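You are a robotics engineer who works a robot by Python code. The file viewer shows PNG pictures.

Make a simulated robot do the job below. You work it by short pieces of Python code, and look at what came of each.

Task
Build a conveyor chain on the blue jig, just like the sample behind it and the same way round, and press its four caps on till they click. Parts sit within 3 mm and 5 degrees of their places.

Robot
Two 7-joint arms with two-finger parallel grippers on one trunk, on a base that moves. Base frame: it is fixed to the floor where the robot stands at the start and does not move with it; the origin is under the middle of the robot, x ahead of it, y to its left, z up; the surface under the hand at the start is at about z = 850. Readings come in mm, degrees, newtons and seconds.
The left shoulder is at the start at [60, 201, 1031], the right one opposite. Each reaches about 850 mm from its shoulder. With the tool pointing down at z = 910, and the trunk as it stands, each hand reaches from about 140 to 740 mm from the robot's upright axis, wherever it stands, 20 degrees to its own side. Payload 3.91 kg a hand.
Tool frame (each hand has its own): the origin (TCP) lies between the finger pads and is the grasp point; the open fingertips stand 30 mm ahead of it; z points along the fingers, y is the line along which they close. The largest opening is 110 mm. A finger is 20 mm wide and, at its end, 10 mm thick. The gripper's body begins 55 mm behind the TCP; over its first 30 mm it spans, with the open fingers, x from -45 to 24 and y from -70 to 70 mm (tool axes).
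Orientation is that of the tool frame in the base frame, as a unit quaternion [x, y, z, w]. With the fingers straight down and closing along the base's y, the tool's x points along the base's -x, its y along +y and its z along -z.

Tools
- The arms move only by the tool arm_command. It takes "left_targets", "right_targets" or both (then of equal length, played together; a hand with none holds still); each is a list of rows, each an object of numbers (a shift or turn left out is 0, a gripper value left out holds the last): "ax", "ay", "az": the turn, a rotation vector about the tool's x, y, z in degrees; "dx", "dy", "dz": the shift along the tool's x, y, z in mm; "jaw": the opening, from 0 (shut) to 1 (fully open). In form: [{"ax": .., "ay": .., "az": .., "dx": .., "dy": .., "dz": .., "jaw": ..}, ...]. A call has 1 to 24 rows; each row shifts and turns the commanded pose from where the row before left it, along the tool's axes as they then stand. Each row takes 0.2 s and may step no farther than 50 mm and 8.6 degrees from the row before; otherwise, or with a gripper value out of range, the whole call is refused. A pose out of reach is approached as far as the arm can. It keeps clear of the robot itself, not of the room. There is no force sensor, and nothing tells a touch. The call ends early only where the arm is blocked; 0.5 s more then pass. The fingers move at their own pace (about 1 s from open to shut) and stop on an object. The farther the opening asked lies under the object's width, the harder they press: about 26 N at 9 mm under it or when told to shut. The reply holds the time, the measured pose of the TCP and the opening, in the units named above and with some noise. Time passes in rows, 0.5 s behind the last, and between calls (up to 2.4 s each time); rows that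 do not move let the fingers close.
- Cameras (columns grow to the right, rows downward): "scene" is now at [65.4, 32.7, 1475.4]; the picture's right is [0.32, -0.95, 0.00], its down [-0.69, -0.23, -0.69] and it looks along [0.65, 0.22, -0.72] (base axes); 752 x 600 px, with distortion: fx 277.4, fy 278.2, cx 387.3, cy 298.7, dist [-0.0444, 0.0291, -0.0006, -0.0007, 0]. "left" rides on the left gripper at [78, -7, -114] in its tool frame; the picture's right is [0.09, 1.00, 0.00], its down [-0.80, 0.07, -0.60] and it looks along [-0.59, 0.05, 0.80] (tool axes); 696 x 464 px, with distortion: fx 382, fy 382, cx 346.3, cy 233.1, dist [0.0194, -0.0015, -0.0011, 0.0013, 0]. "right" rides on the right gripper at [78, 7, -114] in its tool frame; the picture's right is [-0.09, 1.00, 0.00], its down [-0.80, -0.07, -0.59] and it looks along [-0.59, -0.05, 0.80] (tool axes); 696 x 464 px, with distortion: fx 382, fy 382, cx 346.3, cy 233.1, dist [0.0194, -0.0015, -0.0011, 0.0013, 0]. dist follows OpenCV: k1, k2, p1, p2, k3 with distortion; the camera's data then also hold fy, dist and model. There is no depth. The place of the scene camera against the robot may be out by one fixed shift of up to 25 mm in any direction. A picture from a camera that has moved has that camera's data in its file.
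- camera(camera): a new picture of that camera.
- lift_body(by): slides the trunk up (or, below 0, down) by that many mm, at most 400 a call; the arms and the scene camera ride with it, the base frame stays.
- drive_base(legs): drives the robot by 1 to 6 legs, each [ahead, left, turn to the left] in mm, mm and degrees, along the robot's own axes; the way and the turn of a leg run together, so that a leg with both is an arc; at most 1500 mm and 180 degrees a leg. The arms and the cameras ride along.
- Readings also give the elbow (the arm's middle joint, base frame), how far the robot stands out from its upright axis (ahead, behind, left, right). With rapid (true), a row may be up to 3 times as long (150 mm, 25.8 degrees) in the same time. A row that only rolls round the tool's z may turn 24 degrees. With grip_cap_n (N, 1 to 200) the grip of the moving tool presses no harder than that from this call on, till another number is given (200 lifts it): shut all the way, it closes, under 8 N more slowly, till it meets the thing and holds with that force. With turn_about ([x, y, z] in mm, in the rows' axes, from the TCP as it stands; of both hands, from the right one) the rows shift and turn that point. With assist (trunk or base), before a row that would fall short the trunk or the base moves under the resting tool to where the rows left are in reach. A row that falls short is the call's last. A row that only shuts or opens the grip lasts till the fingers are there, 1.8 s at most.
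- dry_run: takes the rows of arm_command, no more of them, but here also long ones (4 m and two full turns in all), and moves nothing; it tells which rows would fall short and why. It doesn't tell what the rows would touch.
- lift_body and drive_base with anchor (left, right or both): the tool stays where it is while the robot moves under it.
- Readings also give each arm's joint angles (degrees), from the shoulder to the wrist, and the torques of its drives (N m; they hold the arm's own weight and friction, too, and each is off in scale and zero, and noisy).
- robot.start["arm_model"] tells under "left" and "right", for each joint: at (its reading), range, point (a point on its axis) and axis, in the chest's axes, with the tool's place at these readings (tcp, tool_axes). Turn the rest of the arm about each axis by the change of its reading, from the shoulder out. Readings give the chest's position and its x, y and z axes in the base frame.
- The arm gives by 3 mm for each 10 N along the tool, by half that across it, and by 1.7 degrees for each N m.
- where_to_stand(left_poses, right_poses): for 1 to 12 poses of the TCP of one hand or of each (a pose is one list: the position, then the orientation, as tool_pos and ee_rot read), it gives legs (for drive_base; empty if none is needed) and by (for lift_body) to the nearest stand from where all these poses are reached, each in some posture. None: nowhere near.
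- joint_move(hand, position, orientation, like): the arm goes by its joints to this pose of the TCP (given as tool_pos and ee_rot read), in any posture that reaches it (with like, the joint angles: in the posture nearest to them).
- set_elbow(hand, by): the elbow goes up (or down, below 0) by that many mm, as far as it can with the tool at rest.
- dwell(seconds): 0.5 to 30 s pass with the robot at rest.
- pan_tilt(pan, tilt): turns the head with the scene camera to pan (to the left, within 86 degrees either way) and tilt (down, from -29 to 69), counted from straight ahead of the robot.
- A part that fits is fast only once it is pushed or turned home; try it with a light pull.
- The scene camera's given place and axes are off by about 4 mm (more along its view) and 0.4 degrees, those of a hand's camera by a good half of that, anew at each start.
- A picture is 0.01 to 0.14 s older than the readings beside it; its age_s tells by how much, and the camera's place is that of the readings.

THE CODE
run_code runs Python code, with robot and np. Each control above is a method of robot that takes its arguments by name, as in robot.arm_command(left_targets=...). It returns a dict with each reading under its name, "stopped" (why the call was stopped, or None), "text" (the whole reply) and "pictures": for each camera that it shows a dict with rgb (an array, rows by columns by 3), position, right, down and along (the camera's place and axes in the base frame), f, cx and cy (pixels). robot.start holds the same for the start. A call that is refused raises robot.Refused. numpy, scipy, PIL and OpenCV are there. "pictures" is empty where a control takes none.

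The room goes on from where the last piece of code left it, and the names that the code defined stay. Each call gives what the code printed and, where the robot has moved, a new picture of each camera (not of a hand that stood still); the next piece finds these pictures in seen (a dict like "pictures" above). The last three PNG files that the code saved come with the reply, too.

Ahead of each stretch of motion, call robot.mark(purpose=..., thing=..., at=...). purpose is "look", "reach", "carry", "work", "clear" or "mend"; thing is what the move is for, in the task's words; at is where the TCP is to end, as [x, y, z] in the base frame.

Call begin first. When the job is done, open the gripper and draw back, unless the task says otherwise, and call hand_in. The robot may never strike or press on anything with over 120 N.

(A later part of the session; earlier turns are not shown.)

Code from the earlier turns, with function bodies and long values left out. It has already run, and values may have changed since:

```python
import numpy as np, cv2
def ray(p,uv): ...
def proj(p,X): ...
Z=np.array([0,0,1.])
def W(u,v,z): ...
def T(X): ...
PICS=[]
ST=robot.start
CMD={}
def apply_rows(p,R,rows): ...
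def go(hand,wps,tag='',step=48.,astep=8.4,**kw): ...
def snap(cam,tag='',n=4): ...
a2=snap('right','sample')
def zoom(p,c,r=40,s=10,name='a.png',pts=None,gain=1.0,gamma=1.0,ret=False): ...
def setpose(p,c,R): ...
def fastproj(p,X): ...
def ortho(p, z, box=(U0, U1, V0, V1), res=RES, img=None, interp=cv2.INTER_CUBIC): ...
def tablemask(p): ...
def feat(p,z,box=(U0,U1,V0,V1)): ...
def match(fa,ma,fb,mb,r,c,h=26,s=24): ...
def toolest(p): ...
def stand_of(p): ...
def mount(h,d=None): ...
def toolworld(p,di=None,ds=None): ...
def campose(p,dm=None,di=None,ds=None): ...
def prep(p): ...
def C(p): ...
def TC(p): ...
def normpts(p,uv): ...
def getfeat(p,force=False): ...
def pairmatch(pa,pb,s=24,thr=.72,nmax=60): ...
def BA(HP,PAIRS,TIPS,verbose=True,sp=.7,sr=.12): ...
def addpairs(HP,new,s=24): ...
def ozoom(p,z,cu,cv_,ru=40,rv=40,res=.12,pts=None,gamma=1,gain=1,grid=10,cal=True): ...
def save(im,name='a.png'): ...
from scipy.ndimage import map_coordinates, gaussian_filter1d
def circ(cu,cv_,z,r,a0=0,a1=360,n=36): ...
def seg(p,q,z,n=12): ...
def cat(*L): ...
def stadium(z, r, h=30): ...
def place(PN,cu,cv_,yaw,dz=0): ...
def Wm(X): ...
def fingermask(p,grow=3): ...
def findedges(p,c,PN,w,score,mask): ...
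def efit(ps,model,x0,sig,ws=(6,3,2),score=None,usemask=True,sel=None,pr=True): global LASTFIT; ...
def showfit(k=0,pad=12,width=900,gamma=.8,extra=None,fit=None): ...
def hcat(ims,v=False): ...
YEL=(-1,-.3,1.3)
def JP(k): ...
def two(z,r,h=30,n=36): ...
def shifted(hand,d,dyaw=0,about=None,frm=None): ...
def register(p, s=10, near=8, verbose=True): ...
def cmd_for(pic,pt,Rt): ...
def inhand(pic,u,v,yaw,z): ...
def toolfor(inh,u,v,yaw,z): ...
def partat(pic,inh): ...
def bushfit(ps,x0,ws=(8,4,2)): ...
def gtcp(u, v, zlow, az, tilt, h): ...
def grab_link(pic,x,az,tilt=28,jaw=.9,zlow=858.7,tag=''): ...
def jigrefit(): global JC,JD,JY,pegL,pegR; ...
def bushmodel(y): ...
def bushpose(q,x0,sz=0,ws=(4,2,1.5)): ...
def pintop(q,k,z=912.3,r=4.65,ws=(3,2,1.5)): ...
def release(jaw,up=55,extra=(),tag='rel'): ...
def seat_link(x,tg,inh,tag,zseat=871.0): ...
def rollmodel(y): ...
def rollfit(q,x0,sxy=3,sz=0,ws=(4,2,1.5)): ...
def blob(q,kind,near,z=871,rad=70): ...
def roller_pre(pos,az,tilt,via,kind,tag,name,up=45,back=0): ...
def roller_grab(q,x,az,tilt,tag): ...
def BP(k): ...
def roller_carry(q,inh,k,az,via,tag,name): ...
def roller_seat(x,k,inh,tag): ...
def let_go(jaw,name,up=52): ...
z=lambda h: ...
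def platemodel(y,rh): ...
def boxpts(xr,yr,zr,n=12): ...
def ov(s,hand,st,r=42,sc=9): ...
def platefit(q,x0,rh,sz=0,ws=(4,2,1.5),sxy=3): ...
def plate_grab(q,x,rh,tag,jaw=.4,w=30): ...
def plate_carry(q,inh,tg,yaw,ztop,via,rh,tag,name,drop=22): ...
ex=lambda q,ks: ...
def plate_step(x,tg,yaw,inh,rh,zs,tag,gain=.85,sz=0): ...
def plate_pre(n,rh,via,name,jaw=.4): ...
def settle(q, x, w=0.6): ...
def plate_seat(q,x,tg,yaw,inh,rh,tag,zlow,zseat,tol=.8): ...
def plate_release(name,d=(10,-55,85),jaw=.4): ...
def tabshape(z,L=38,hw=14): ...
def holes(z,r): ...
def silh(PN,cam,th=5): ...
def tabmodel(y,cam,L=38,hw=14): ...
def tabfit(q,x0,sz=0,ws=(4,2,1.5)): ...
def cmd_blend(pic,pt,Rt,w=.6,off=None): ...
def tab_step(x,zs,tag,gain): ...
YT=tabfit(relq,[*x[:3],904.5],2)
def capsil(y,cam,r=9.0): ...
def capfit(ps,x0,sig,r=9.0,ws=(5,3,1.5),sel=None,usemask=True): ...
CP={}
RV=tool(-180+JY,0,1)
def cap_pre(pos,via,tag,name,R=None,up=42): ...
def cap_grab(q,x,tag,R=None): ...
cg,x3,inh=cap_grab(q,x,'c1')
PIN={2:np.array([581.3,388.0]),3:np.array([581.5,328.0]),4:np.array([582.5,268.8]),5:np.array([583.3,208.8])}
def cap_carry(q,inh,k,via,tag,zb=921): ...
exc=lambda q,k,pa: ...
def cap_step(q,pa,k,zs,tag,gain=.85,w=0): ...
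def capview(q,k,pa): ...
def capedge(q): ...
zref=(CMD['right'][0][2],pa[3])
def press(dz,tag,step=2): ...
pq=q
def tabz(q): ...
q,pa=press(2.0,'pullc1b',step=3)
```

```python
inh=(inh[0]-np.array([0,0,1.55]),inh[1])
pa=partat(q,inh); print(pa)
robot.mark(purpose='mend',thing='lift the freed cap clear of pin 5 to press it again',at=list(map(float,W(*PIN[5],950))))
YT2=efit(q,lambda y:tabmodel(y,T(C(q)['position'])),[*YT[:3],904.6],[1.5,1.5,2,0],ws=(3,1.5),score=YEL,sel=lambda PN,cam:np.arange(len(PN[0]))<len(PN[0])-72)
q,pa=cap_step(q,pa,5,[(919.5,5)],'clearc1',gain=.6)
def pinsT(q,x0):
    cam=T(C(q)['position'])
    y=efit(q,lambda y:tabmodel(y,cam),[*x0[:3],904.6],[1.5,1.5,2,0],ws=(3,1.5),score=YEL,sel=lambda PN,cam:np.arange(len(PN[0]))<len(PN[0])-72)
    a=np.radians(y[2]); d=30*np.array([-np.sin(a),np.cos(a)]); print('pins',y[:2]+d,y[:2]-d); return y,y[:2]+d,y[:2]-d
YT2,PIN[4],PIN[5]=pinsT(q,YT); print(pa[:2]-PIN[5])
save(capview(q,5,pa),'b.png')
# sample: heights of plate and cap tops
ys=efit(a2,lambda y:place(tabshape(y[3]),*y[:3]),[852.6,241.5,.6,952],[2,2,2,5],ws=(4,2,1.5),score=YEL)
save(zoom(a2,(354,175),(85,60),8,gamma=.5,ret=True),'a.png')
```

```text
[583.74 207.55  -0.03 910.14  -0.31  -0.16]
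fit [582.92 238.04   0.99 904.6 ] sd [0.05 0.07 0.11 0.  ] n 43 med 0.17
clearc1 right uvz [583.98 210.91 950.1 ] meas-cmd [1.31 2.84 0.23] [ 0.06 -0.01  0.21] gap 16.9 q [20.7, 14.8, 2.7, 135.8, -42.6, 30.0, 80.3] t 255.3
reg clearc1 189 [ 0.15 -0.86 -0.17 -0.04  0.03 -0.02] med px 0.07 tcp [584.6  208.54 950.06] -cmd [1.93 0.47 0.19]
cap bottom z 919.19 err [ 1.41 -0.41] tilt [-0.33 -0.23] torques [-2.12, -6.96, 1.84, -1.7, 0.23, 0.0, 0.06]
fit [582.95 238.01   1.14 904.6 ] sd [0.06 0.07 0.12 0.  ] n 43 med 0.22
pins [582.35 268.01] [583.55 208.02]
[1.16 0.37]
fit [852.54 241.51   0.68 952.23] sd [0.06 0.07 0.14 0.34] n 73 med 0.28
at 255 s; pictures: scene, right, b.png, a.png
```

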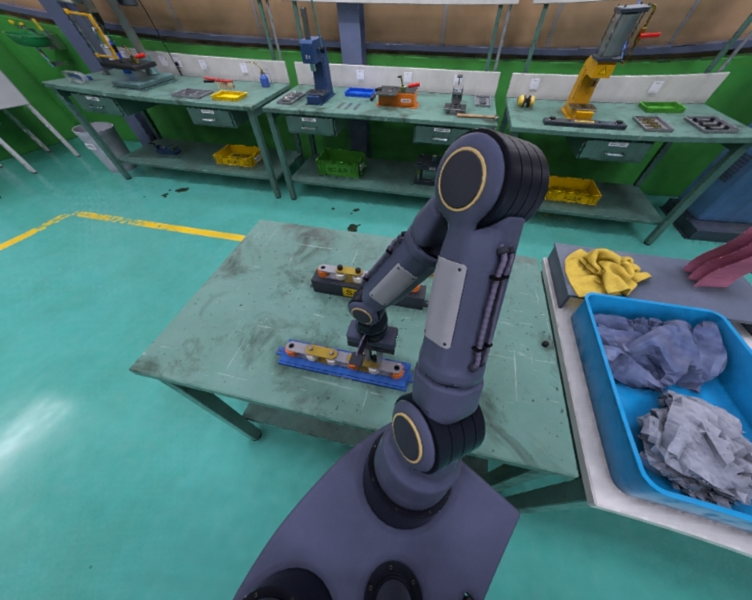

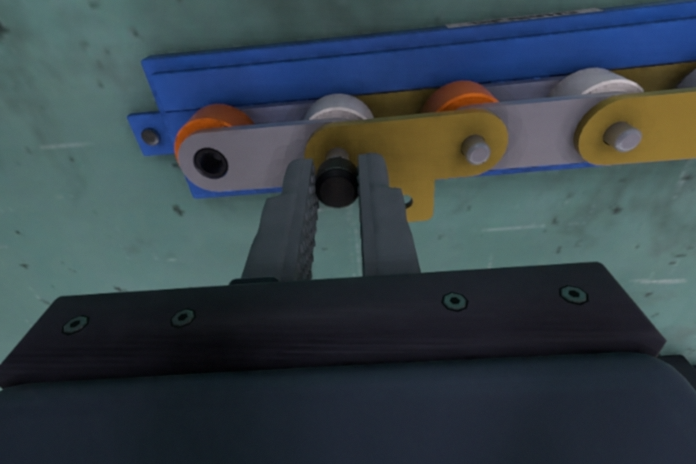

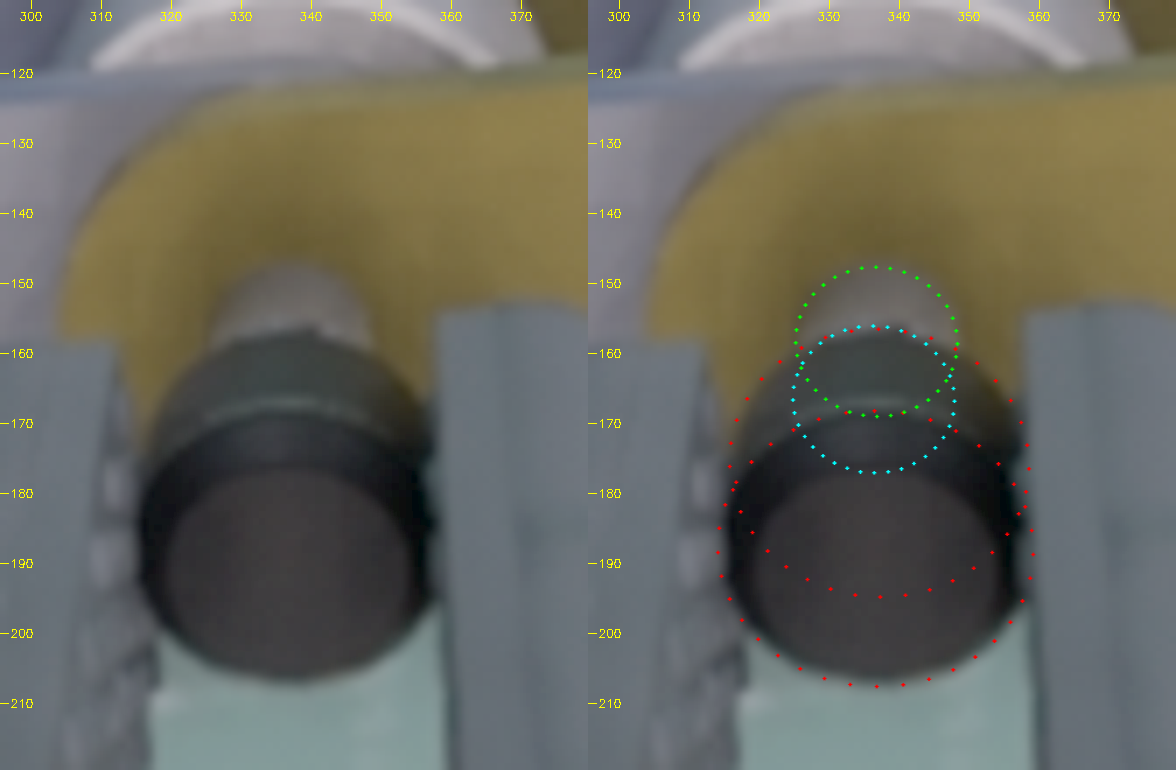

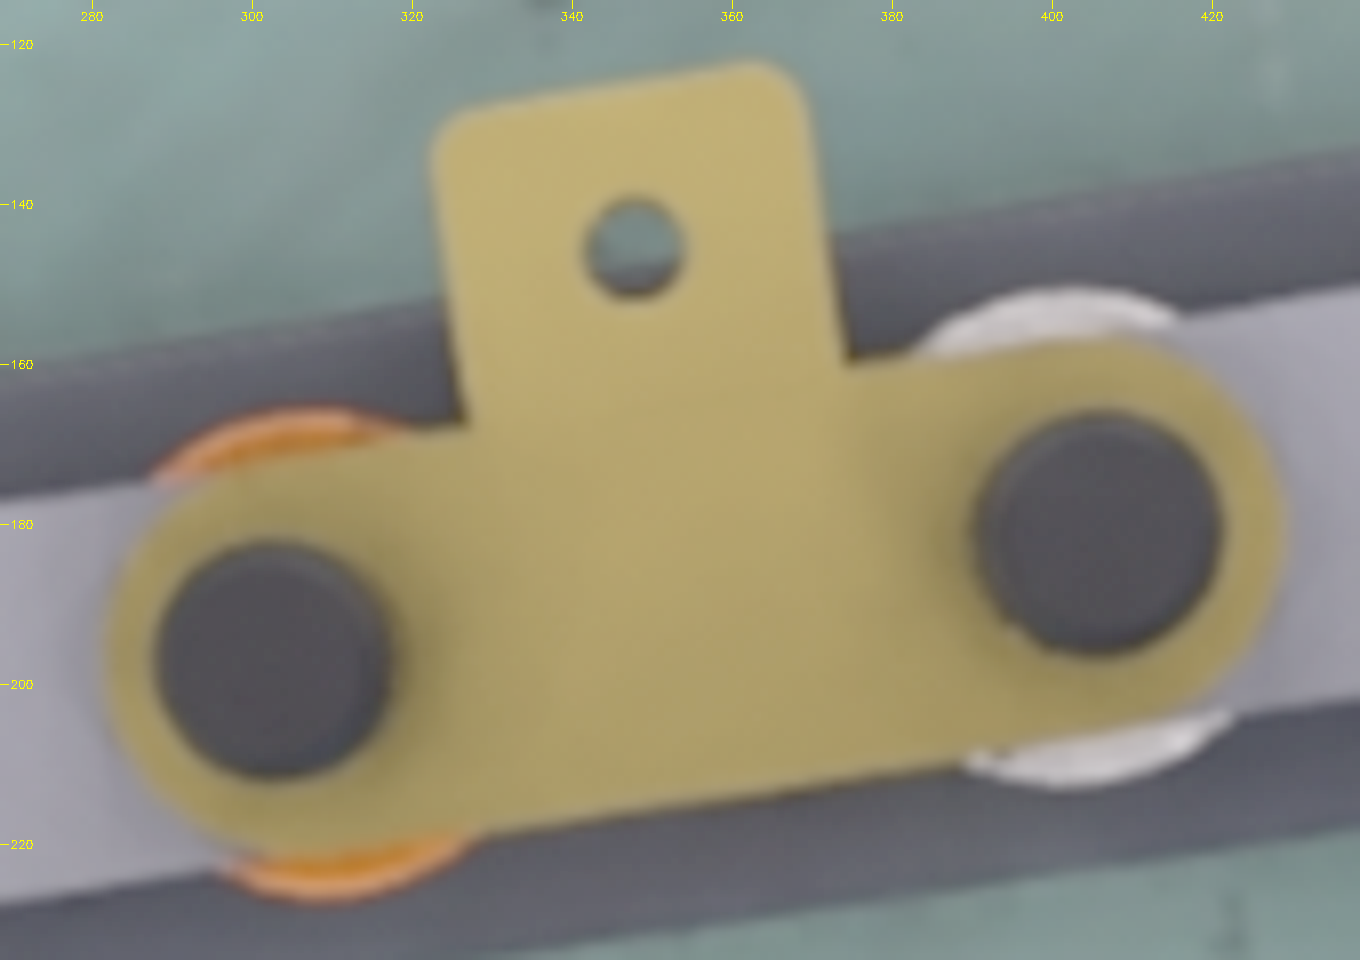

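```python
PIN[5]=np.array([583.25,208.3])
robot.mark(purpose='mend',thing='press the cap home on pin 5 again',at=list(map(float,W(*PIN[5],935.5))))
q,pa=cap_step(q,pa,5,[(916,5)],'lowc1b',gain=1.,w=.5)
assert np.linalg.norm(pa[:2]-PIN[5])<.9
zref=(CMD['right'][0][2],pa[3])
q,pa=cap_step(q,pa,5,[(910,2),(904,3),(899,1.7)],'pressc1b',gain=.5)
print('edge',capedge(q)); tabz(q); pq2=q
save(capview(q,5,pa),'b.png')
```

```text
lowc1b right uvz [582.69 209.78 947.3 ] meas-cmd [0.61 1.82 0.78] [-0.07  0.09  0.21] gap 16.9 q [20.4, 15.5, 2.4, 135.9, -43.5, 29.4, 81.3] t 255.9
reg lowc1b 187 [ 0.18 -0.22 -0.36 -0.01 -0.01 -0.05] med px 0.06 tcp [583.7  208.74 947.02] -cmd [1.61 0.78 0.5 ]
cap bottom z 916.15 err [0.52 0.26] tilt [-0.28 -0.3 ] torques [-2.41, -6.8, 1.71, -1.74, 0.16, -0.11, 0.05]
pressc1b right uvz [583.48 208.77 936.1 ] meas-cmd [1.66 0.94 6.73] [ 0.2  -0.23  0.21] gap 17.0 q [19.3, 18.1, 0.2, 136.3, -47.4, 26.4, 84.8] t 258.0
reg pressc1b 159 [-0.36 -0.87 -1.14 -0.06  0.04 -0.06] med px 0.07 tcp [582.93 208.26 935.01] -cmd [1.11 0.42 5.64]
cap bottom z 904.14 err [-0.1  -0.15] tilt [-0.53 -0.16] torques [-1.96, -3.55, 1.14, 0.73, 0.38, -0.3, 0.1]
edge 208.02915643345182
fit [582.62 238.03   0.95 904.74] sd [0.16 0.14 0.12 0.33] n 47 med 0.1
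at 258 s; pictures: scene, right, b.png
```

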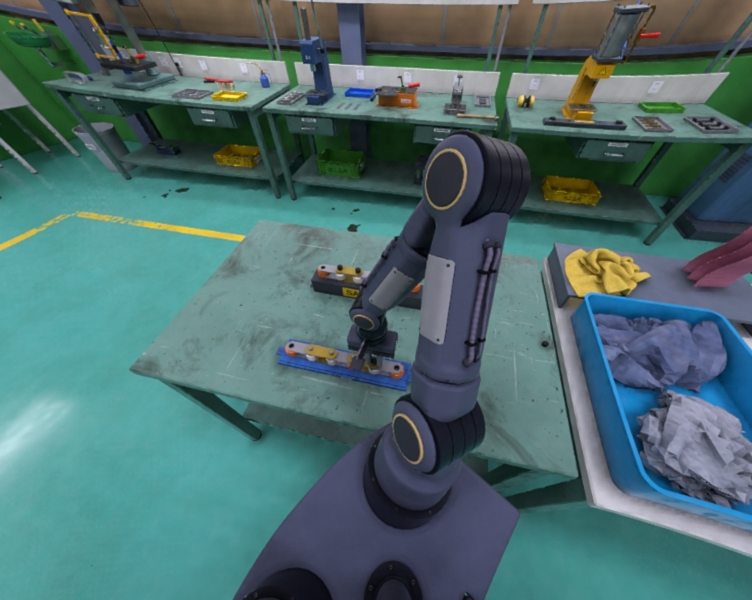

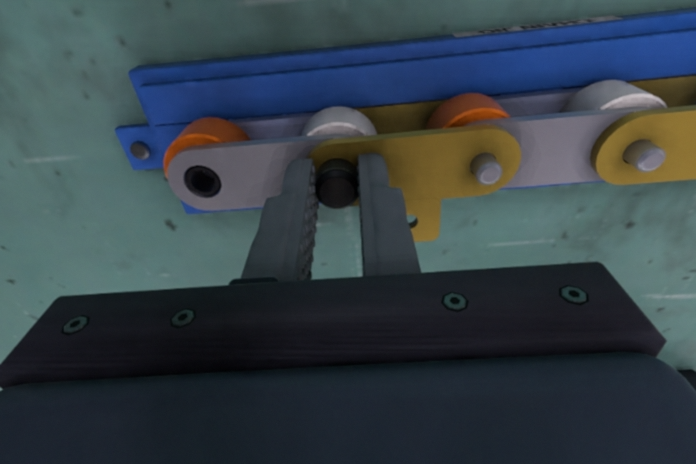

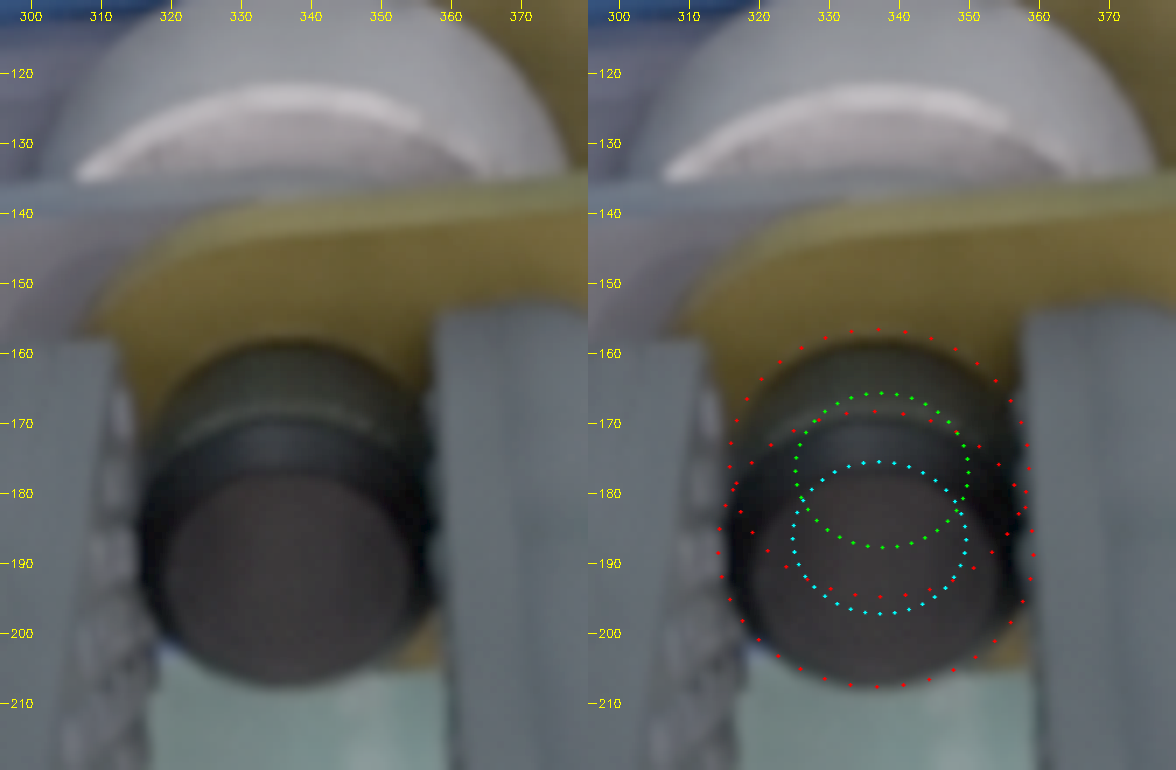

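```python
robot.mark(purpose='work',thing='check the cap on pin 5 with a light pull',at=list(map(float,W(*PIN[5],941))))
p1,R1=shifted('right',(0,0,5)); 
go('right',[(p1,R1,None),(p1+6.5*Z,R1,None,2.2)],'slidec1',grip_cap_n=6); q=snap('right','slidec1',n=6); register(q)
def flat(q,xy,z0=917.5,r=7.0,sig=(0,1,4,.5),sel=None):
    return efit(q,lambda y:circ(*y,n=48),[*xy,z0,r],sig,ws=(3,2,1.5),score=(-1,-1,-1),usemask=False,sel=sel)
def capedges(q,cols=(331,343)):
    g=q['rgb'].astype(float)[140:222,cols[0]:cols[1]].mean(1); d=gaussian_filter1d(g.mean(1),.8,order=1)
    out=[]
    for i in range(1,len(d)-1):
        if abs(d[i])>1.2 and abs(d[i])>=abs(d[i-1]) and abs(d[i])>abs(d[i+1]): out.append((round(float(140+i+(d[i-1]-d[i+1])/(2*(d[i-1]-2*d[i]+d[i+1]))),2),round(float(d[i]),1)))
    return out
print(capedges(pq2));print(capedges(q)); tabz(q); sq=q
save(hcat([zoom(pq2,(380,170),(190,75),4,gamma=.6,ret=True),zoom(q,(380,170),(190,75),4,gamma=.6,ret=True)],True),'b.png')
```

```text
slidec1 right uvz [582.18 209.8  941.7 ] meas-cmd [0.36 1.96 0.83] [ 0.18 -0.11  0.21] gap 17.8 q [19.7, 16.6, 1.1, 136.3, -45.4, 27.8, 82.9] t 259.3
reg slidec1 176 [ 0.24 -0.81 -0.48 -0.05 -0.01 -0.01] med px 0.06 tcp [583.05 208.22 940.92] -cmd [1.23 0.39 0.05]
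[(143.04, -9.3), (152.81, -1.9), (157.81, -9.0), (161.07, 1.6), (166.46, 2.4), (168.9, -3.7), (171.1, 2.0), (175.61, -2.3), (178.28, 1.7), (207.97, 18.5)]
[(142.05, -1.9), (145.92, -1.9), (151.55, -8.0), (155.48, 1.3), (159.72, 3.0), (162.1, -3.3), (164.31, 1.5), (168.52, -2.6), (171.11, 2.4), (200.09, 16.8), (207.08, 1.5), (216.85, 1.5)]
fit [582.72 238.42   0.86 904.24] sd [0.17 0.14 0.12 0.35] n 46 med 0.16
at 259 s; pictures: scene, right, b.png
```

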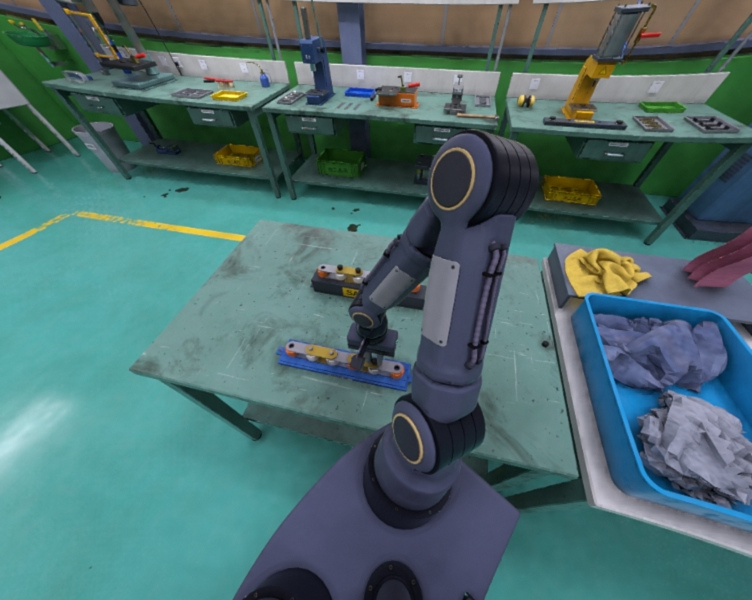

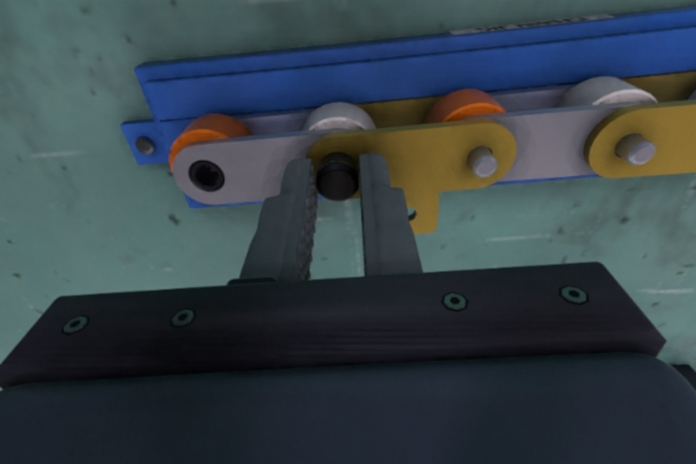

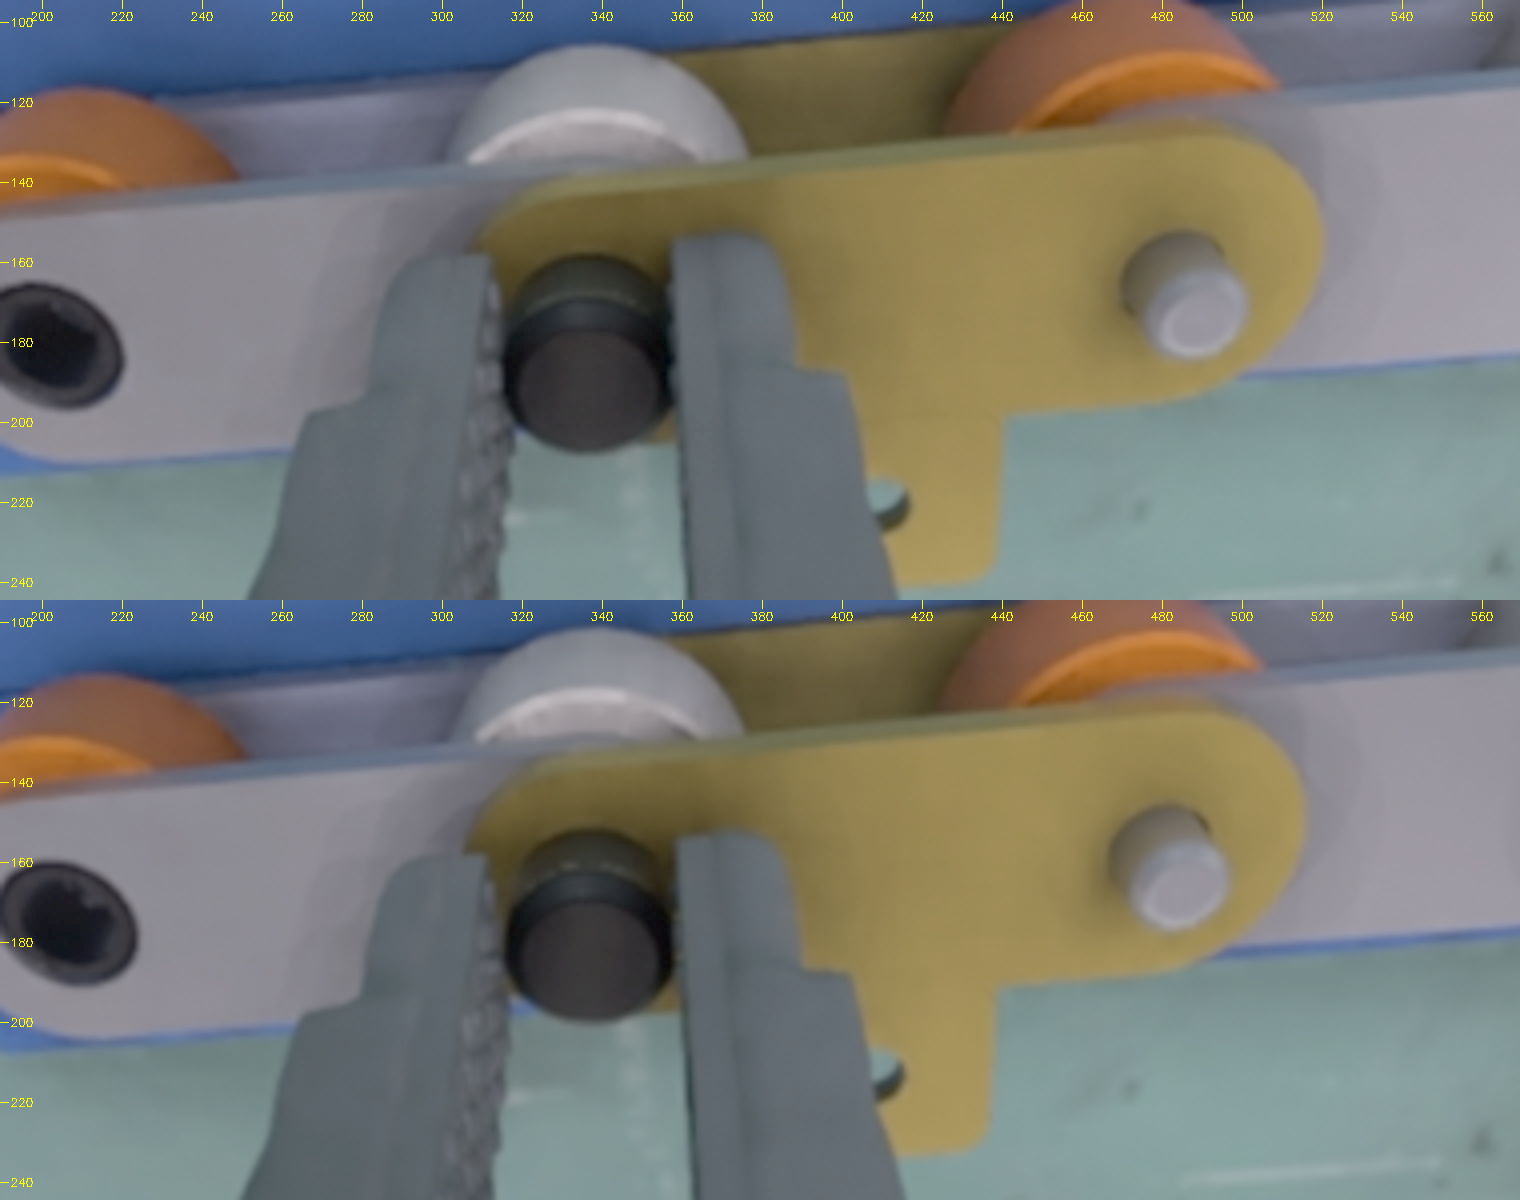

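```python
def caprel(q,k,plate='tab',xy=None):
    # height of the cap's outline above the plate, from one side picture
    cam=T(C(q)['position']); xy=PIN[k] if xy is None else xy
    y=efit(q,lambda y:capsil(y,cam,8.93),[*xy,914.7,904.6],[1.5,1.5,3,0],ws=(3,1.5),score=(1,1,1),usemask=False,sel=lambda PN,cam:np.abs(PN[1][:,0])>.6)
    return y
cam=T(C(sq)['position']); Yb,_,pb=pinsT(sq,YT2)
def farz(q,u,v):
    # height at which the ray through the cap's far outline meets u+9
    c=C(q); a=proj(c,W(u+8.93,v,914.7)); e=[x for x in capedges(q,(int(a[0])-5,int(a[0])+7)) if abs(x[0]-a[1])<4 and x[1]>4]
    r=T(ray(c,(a[0],e[0][0]))[0]); cp=T(c['position']); return cp[2]+r[2]*(u+8.93-cp[0])/r[0]
print('cap outline z before',farz(sq,*pb), 'loose cap on the bench',farz(cg,879.07,34.81) if False else '')
robot.mark(purpose='work',thing='press the cap on pin 5 home with the fingertips',at=list(map(float,W(*PIN[5],947))))
zc=T(toolworld(sq)[0])[2]; p0,R0_=CMD['right']; z=lambda h:p0+(h-zc)*Z
go('right',[(z(952),R0_,0,4)],'offc1',grip_cap_n=12)
if ST['right_finger_gap']>3: go('right',[(z(952),R0_,0)],'shut')
assert ST['right_finger_gap']<3
go('right',[(z(945.5),R0_,0,3.3)],'touchc1'); q=snap('right','touchc1'); register(q); print(ST['right_joint torques'])
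go('right',[(z(936),R0_,0,2.4)],'topc1'); q=snap('right','topc1'); register(q); print(ST['right_joint torques'])
```

```text
fit [582.55 238.29   0.93 904.6 ] sd [0.05 0.07 0.1  0.  ] n 45 med 0.15
pins [582.06 268.29] [583.03 208.3 ]
cap outline z before 914.9548258140128 loose cap on the bench 
offc1 right uvz [580.81 208.78 954.  ] meas-cmd [-1.01  0.95  2.05] [ 0.07 -0.13  0.21] gap 0.0 q [19.8, 14.0, 2.6, 136.2, -42.2, 30.4, 80.5] t 260.4
touchc1 right uvz [583.11 208.96 947.7 ] meas-cmd [1.29 1.13 2.25] [-0.16 -0.15  0.21] gap 0.0 q [19.5, 15.3, 1.8, 136.2, -43.7, 29.4, 81.8] t 261.1
reg touchc1 198 [-0.71 -0.33 -0.01  0.05 -0.05 -0.03] med px 0.07 tcp [582.25 207.82 947.93] -cmd [ 0.43 -0.02  2.48]
[-2.54, -5.57, 1.79, -0.82, 0.36, -0.41, 0.1]
topc1 right uvz [582.8  208.93 947.3 ] meas-cmd [ 0.97  1.1  11.35] [ 0.11 -0.47  0.21] gap 0.0 q [19.2, 15.6, 1.4, 136.2, -44.4, 28.9, 82.4] t 262.2
reg topc1 210 [-0.65 -1.28  0.04  0.05 -0.01  0.  ] med px 0.07 tcp [581.97 207.71 947.52] -cmd [ 0.15 -0.13 11.58]
[-0.81, -0.76, 0.66, 1.32, 0.42, -0.76, 0.07]
at 262 s; pictures: scene, right
```

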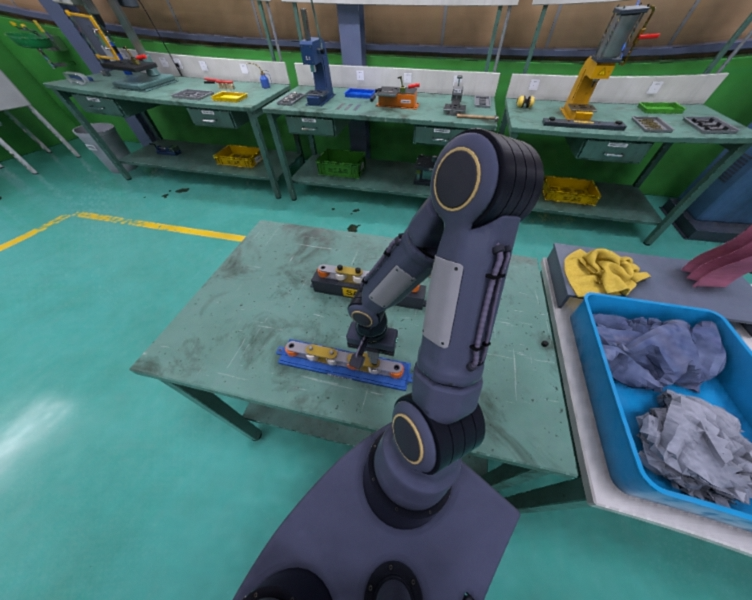

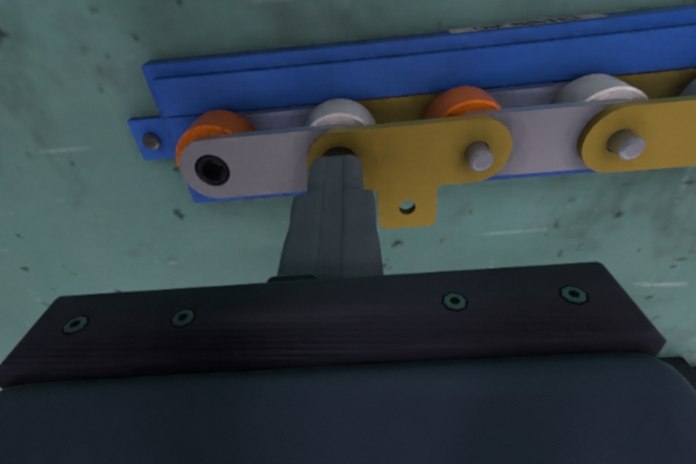

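```python
robot.mark(purpose='clear',thing='cap on pin 5',at=list(map(float,W(*PIN[5],975))))
go('right',[(z(953),R0_,0,17),(z(975),R0_,.33,22)],'rel',grip_cap_n=200); q=snap('right','rel',n=6); register(q)
Yb,PIN[4],pb=pinsT(q,Yb); print('cap outline z after',farz(q,*pb))
prec1=[p for p in PICS if p['tag']=='downc1'][0]; print('loose cap outline above bench',farz.__call__ and None)
save(zoom(q,(380,140),(190,75),4,gamma=.6,ret=True),'b.png')
q,x=cap_pre(CP['c2'],[(W(740,70,990),RV,.33),(W(880,-55,962),RV,.33)],'c2','second cap')
assert np.linalg.norm(x[:2]-CP['c2'][:2])<2
```

```text
rel right uvz [583.03 209.9  976.  ] meas-cmd [1.2  2.07 1.05] [-0.18  0.07  0.1 ] gap 36.1 q [20.0, 9.3, 4.5, 135.2, -36.3, 35.7, 75.2] t 263.4
reg rel 226 [-0.39 -1.85 -0.22 -0.01 -0.11  0.03] med px 0.05 tcp [582.61 207.99 976.86] -cmd [0.78 0.16 1.91]
fit [582.53 238.49   1.05 904.6 ] sd [0.06 0.06 0.11 0.  ] n 65 med 0.2
pins [581.98 268.49] [583.08 208.5 ]
cap outline z after 914.5290544319637
loose cap outline above bench None
every row is in reach
prec2 right uvz [913.59 -77.45 923.9 ] meas-cmd [ 0.37  3.49 -1.4 ] [ 0.44  0.17 -0.03] gap 36.1 q [71.1, 37.3, -6.2, 69.9, -1.1, 53.6, -14.2] t 266.7
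reg prec2 93 [ 0.12 -1.27 -0.07 -0.04 -0.11  0.02] med px 0.18 tcp [914.28 -79.03 924.47] -cmd [ 1.06  1.91 -0.83]
blob K 913.7123623586426 -80.44081921320647 score 1.0
fit [913.53 -80.82 860.15 850.     8.9 ] sd [0.14 0.06 0.53 0.   0.09] n 48 med 0.04
at 267 s; pictures: scene, right, b.png
```

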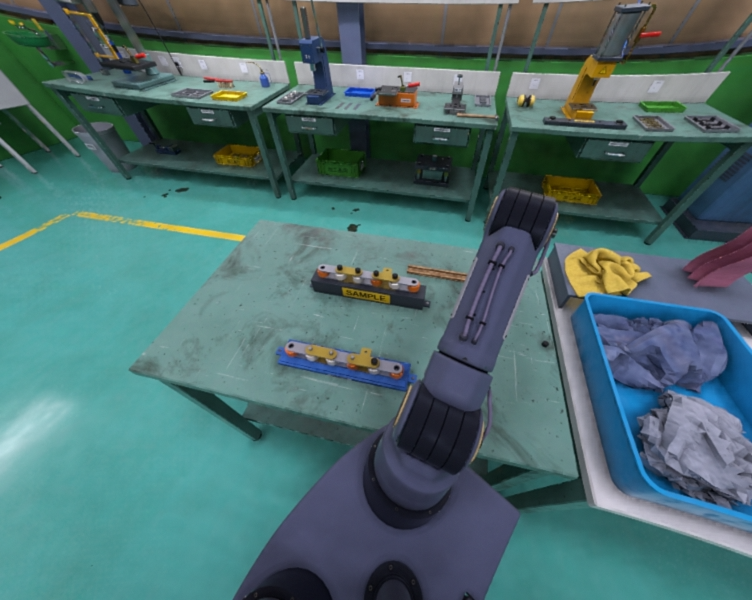

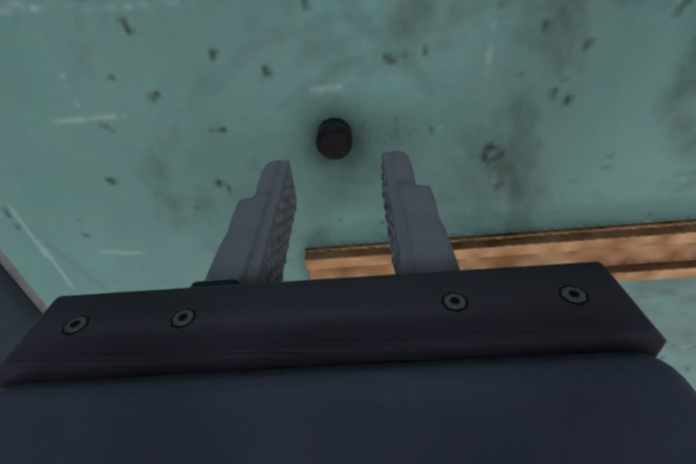

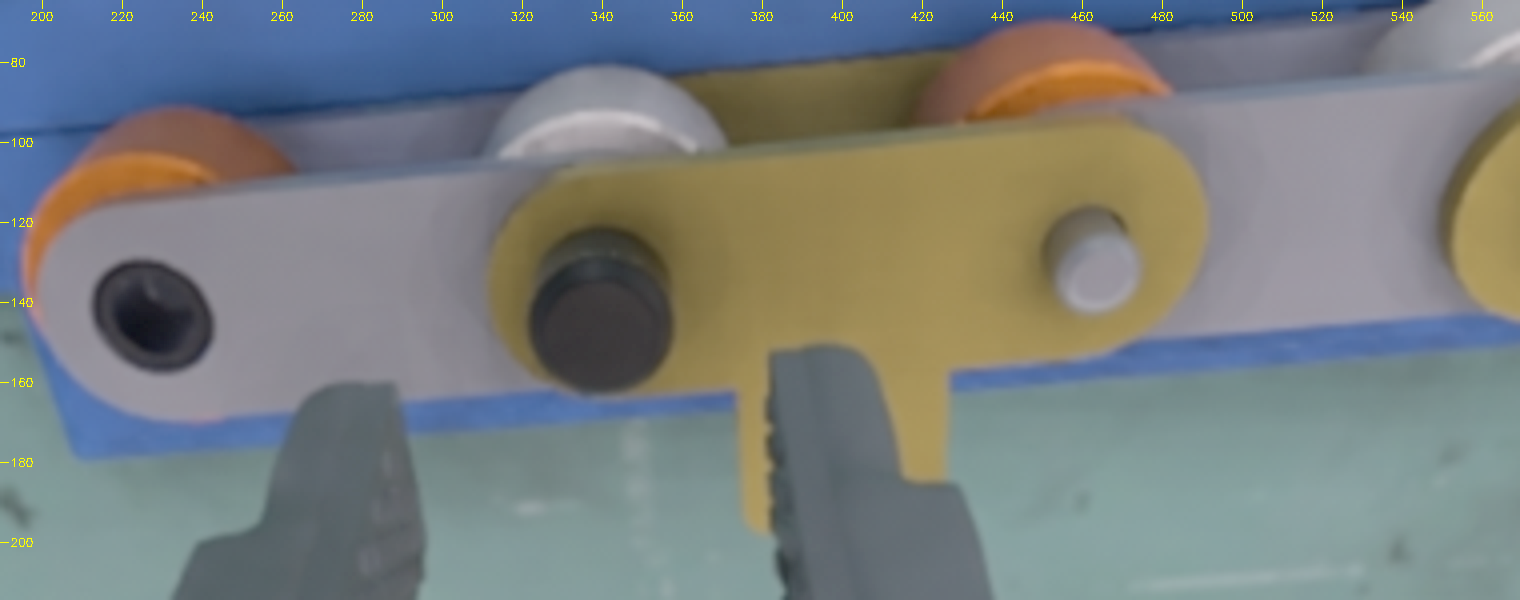

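```python
OFF=np.array([0.7,0.6,0.5])
cg,x3,inh=cap_grab(q,x,'c2'); print(inh[0])
q,pa=cap_carry(cg,inh,4,lambda ph,Rh:[(W(800,30,990),Rh,None),(ph+W(35,-25,45),Rh,None)],'c2',zb=924)
Yb,p4,p5=pinsT(q,Yb); e0=capedge(q); print(e0)
save(capview(q,4,pa),'b.png')
```

```text
downc2 right uvz [913.41 -78.64 882.6 ] meas-cmd [0.76 3.44 0.13] [ 0.36  0.04 -0.16] gap 36.1 q [71.5, 41.9, -6.4, 69.6, -1.0, 49.1, -14.2] t 267.8
reg downc2 103 [-0.06 -1.67 -0.21  0.02 -0.07  0.12] med px 0.16 tcp [913.86 -80.72 882.54] -cmd [1.21 1.36 0.07]
fit [913.63 -80.83 859.76 850.     8.94] sd [0.12 0.05 0.35 0.   0.08] n 48 med 0.1
tcp err [0.33 0.1  0.24]
gripc2 right uvz [913.55 -78.47 882.4 ] meas-cmd [ 0.9   3.61 -0.07] [ 0.23  0.14 -0.16] gap 17.0 q [71.4, 42.0, -6.4, 69.5, -1.0, 49.2, -14.1] t 268.8
reg gripc2 131 [-0.01 -1.6  -0.28  0.04 -0.07  0.1 ] med px 0.14 tcp [914.06 -80.48 882.28] -cmd [ 1.41  1.6  -0.18]
fit [913.7  -80.6  859.76 850.     8.94] sd [0.05 0.08 0.   0.   0.  ] n 32 med 0.13
[ 0.32 -0.02 32.29]
every row is in reach
hovc2 right uvz [582.49 270.25 956.6 ] meas-cmd [1.07 2.54 0.61] [ 0.24  0.03 -0.16] gap 17.0 q [12.0, 20.8, 3.7, 127.7, -39.1, 35.0, 85.2] t 272.6
reg hovc2 129 [-0.64 -0.53 -0.3  -0.03 -0.06 -0.04] med px 0.06 tcp [582.4 269.1 956.3] -cmd [0.98 1.39 0.31]
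cap [582.08 268.93  -0.08 924.01  -0.06  -0.09] err [0.1  0.44]
fit [582.56 238.5    0.98 904.6 ] sd [0.07 0.11 0.14 0.  ] n 37 med 0.27
pins [582.05 268.5 ] [583.07 208.51]
204.05701700197122
at 273 s; pictures: scene, right, b.png
```

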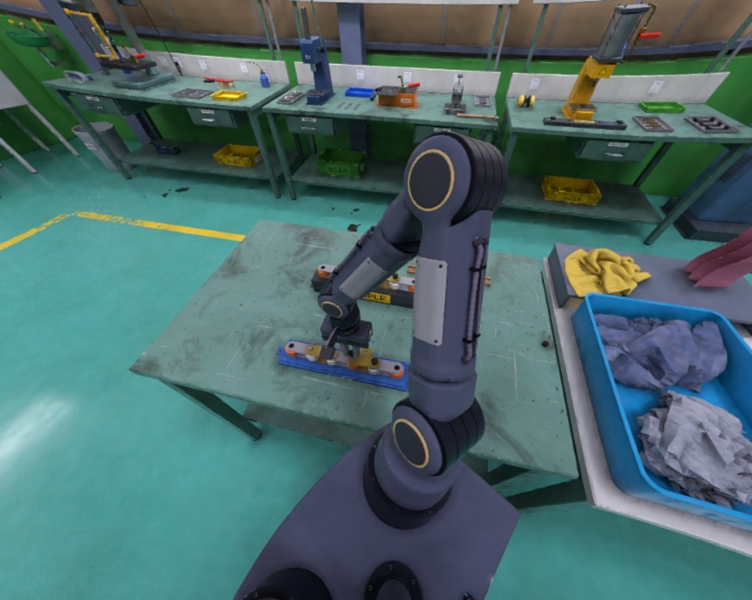

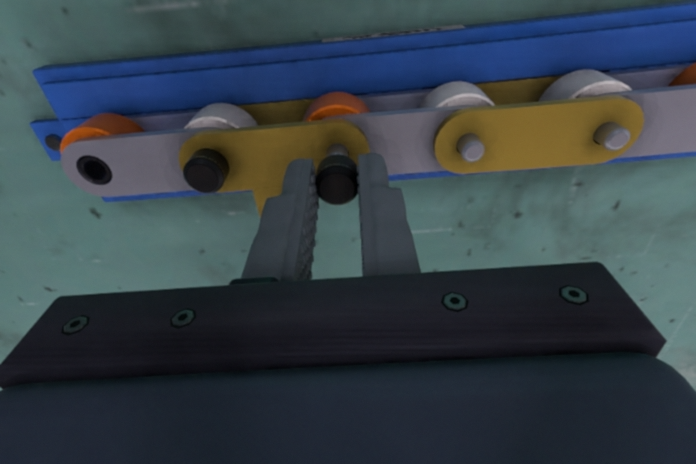

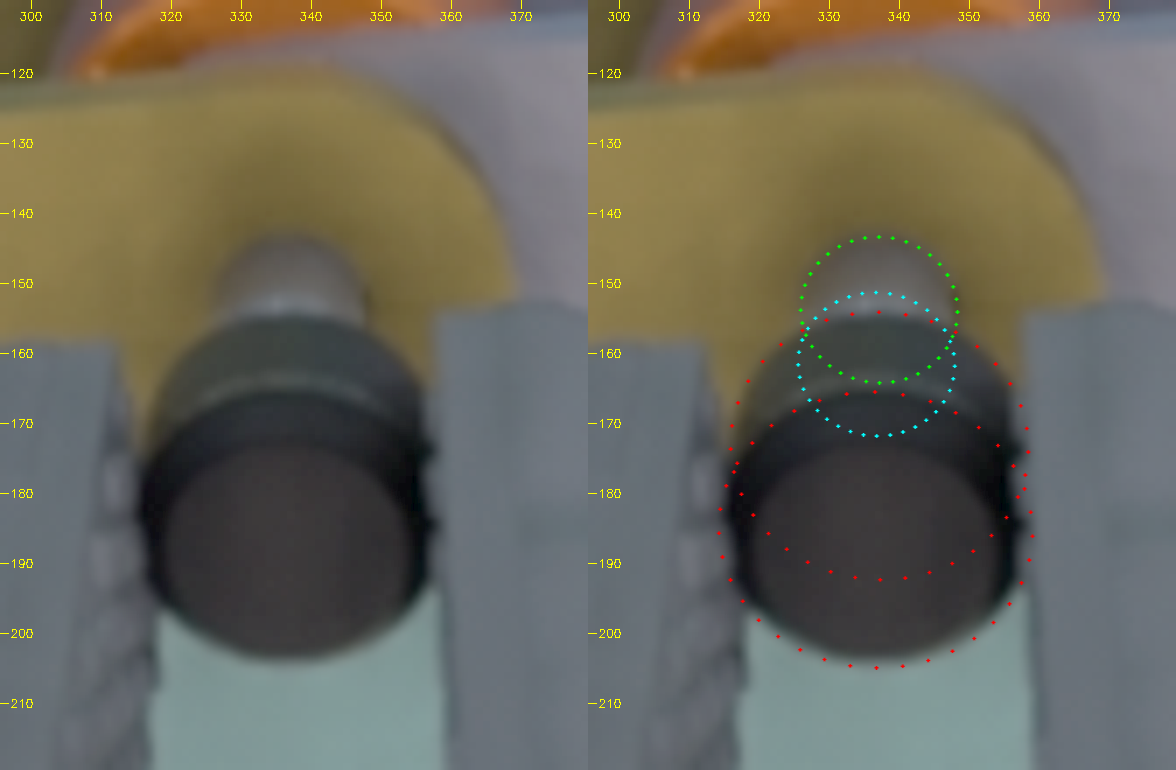

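```python
def cap_on(q,pa,k,tag):
    e0=capedge(q)
    robot.mark(purpose='work',thing='press the cap onto pin %d'%k,at=list(map(float,W(*PIN[k],936))))
    q,pa=cap_step(q,pa,k,[(916,5)],'low'+tag,gain=.9,w=.35)
    if np.linalg.norm(pa[:2]-PIN[k])>.85: q,pa=cap_step(q,pa,k,[(min(pa[3],916),5)],'trim'+tag,gain=.75)
    assert np.linalg.norm(pa[:2]-PIN[k])<.85
    q,pa=cap_step(q,pa,k,[(910,2),(904,3),(898.3,1.9)],'press'+tag,gain=.5)
    zb=pa[3]+(capedge(q)-e0)/1.3; print('slip',(capedge(q)-e0)/1.3,'cap bottom',zb)
    assert zb<905.5,'not down'
    q1=q; lag=(toolworld(q)[0]-q['cmd'][0])[2]
    robot.mark(purpose='work',thing='check the cap on pin %d with a light pull'%k,at=list(map(float,W(*PIN[k],941))))
    p1,R1=shifted('right',(0,0,lag-.6))
    go('right',[(p1,R1,None),(p1+5.5*Z,R1,None,2)],'slide'+tag,grip_cap_n=6); q=snap('right','slide'+tag,n=6); register(q)
    rise=toolworld(q)[0][2]-toolworld(q1)[0][2]; rel=(capedge(q1)-capedge(q))/1.3
    print('hand rose',rise.round(2),'cap left behind by',rel.round(2))
    save(hcat([zoom(q1,(338,170),(150,60),5,gamma=.6,ret=True),zoom(q,(338,170),(150,60),5,gamma=.6,ret=True)],True),'b.png')
    return q,abs(rise-rel)<.9 and rise>3
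def cap_top(q,k,tag):
    robot.mark(purpose='work',thing='press the cap on pin %d home with the fingertips'%k,at=list(map(float,W(*PIN[k],947.5))))
    zc=T(toolworld(q)[0])[2]; p0,R0_=CMD['right']; z=lambda h:p0+(h-zc)*Z
    go('right',[(z(951.5),R0_,0,4)],'off'+tag,grip_cap_n=12)
    if ST['right_finger_gap']>3: go('right',[(z(951.5),R0_,0)],'shut')
    assert ST['right_finger_gap']<3
    go('right',[(z(945),R0_,0,3.3),(z(935.5),R0_,0,2.4)],'top'+tag); q=snap('right','top'+tag); register(q); print(ST['right_joint torques'])
    robot.mark(purpose='clear',thing='cap on pin %d'%k,at=list(map(float,W(*PIN[k],975))))
    go('right',[(z(953),R0_,0,18),(z(975),R0_,.33,22)],'rel',grip_cap_n=200); q=snap('right','rel',n=6); register(q); return q
PIN[4]=np.array([582.0,268.45])
q,ok=cap_on(q,pa,4,'c2');print(ok)
```

```text
lowc2 right uvz [582.82 267.7  947.8 ] meas-cmd [ 1.38  0.18 -0.11] [ 0.23  0.14 -0.16] gap 17.0 q [12.0, 22.1, 2.7, 128.0, -40.4, 33.4, 86.1] t 273.3
reg lowc2 101 [-0.72 -0.18 -0.07 -0.05 -0.07  0.06] med px 0.06 tcp [582.94 267.4  947.98] -cmd [ 1.51 -0.12  0.07]
cap bottom z 915.7 err [ 0.61 -1.23] tilt [-0.04 -0.12] torques [-2.69, -7.77, 1.88, -1.99, 0.04, -0.12, 0.12]
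trimc2 right uvz [581.71 269.1  948.1 ] meas-cmd [0.73 0.65 0.19] [ 0.24  0.03 -0.16] gap 17.0 q [11.9, 22.0, 2.8, 128.0, -40.4, 33.4, 86.3] t 273.8
reg trimc2 129 [-0.58 -0.81 -0.23 -0.07 -0.08 -0.04] med px 0.08 tcp [582.34 268.09 948.46] -cmd [ 1.36 -0.36  0.55]
cap bottom z 916.18 err [ 0.05 -0.53] tilt [-0.11 -0.1 ] torques [-3.03, -7.76, 2.17, -2.02, 0.23, 0.01, 0.14]
pressc2 right uvz [582.21 269.9  936.5 ] meas-cmd [1.25 1.19 6.47] [ 0.17 -0.33 -0.05] gap 17.1 q [10.9, 24.5, 1.1, 128.0, -42.9, 31.1, 88.6] t 275.8
reg pressc2 109 [-0.19 -0.82 -0.5  -0.01  0.02 -0.08] med px 0.07 tcp [582.32 268.53 936.62] -cmd [ 1.37 -0.19  6.58]
cap bottom z 904.33 err [ 0.19 -0.11] tilt [-0.38 -0.13] torques [-3.05, -4.53, 2.29, 0.15, 0.61, -0.61, 0.08]
slip 0.7992384756249311 cap bottom 905.1303670141043
slidec2 right uvz [581.35 270.21 940.5 ] meas-cmd [ 0.4   1.49 -1.02] [-0.13  0.21  0.06] gap 17.5 q [11.4, 23.6, 1.9, 127.8, -41.2, 32.4, 87.2] t 276.9
reg slidec2 127 [ 0.26 -0.57 -0.43 -0.04 -0.06 -0.12] med px 0.08 tcp [581.94 268.82 940.56] -cmd [ 0.98  0.11 -0.96]
hand rose 3.94 cap left behind by 2.89
False
at 277 s; pictures: scene, right, b.png
```

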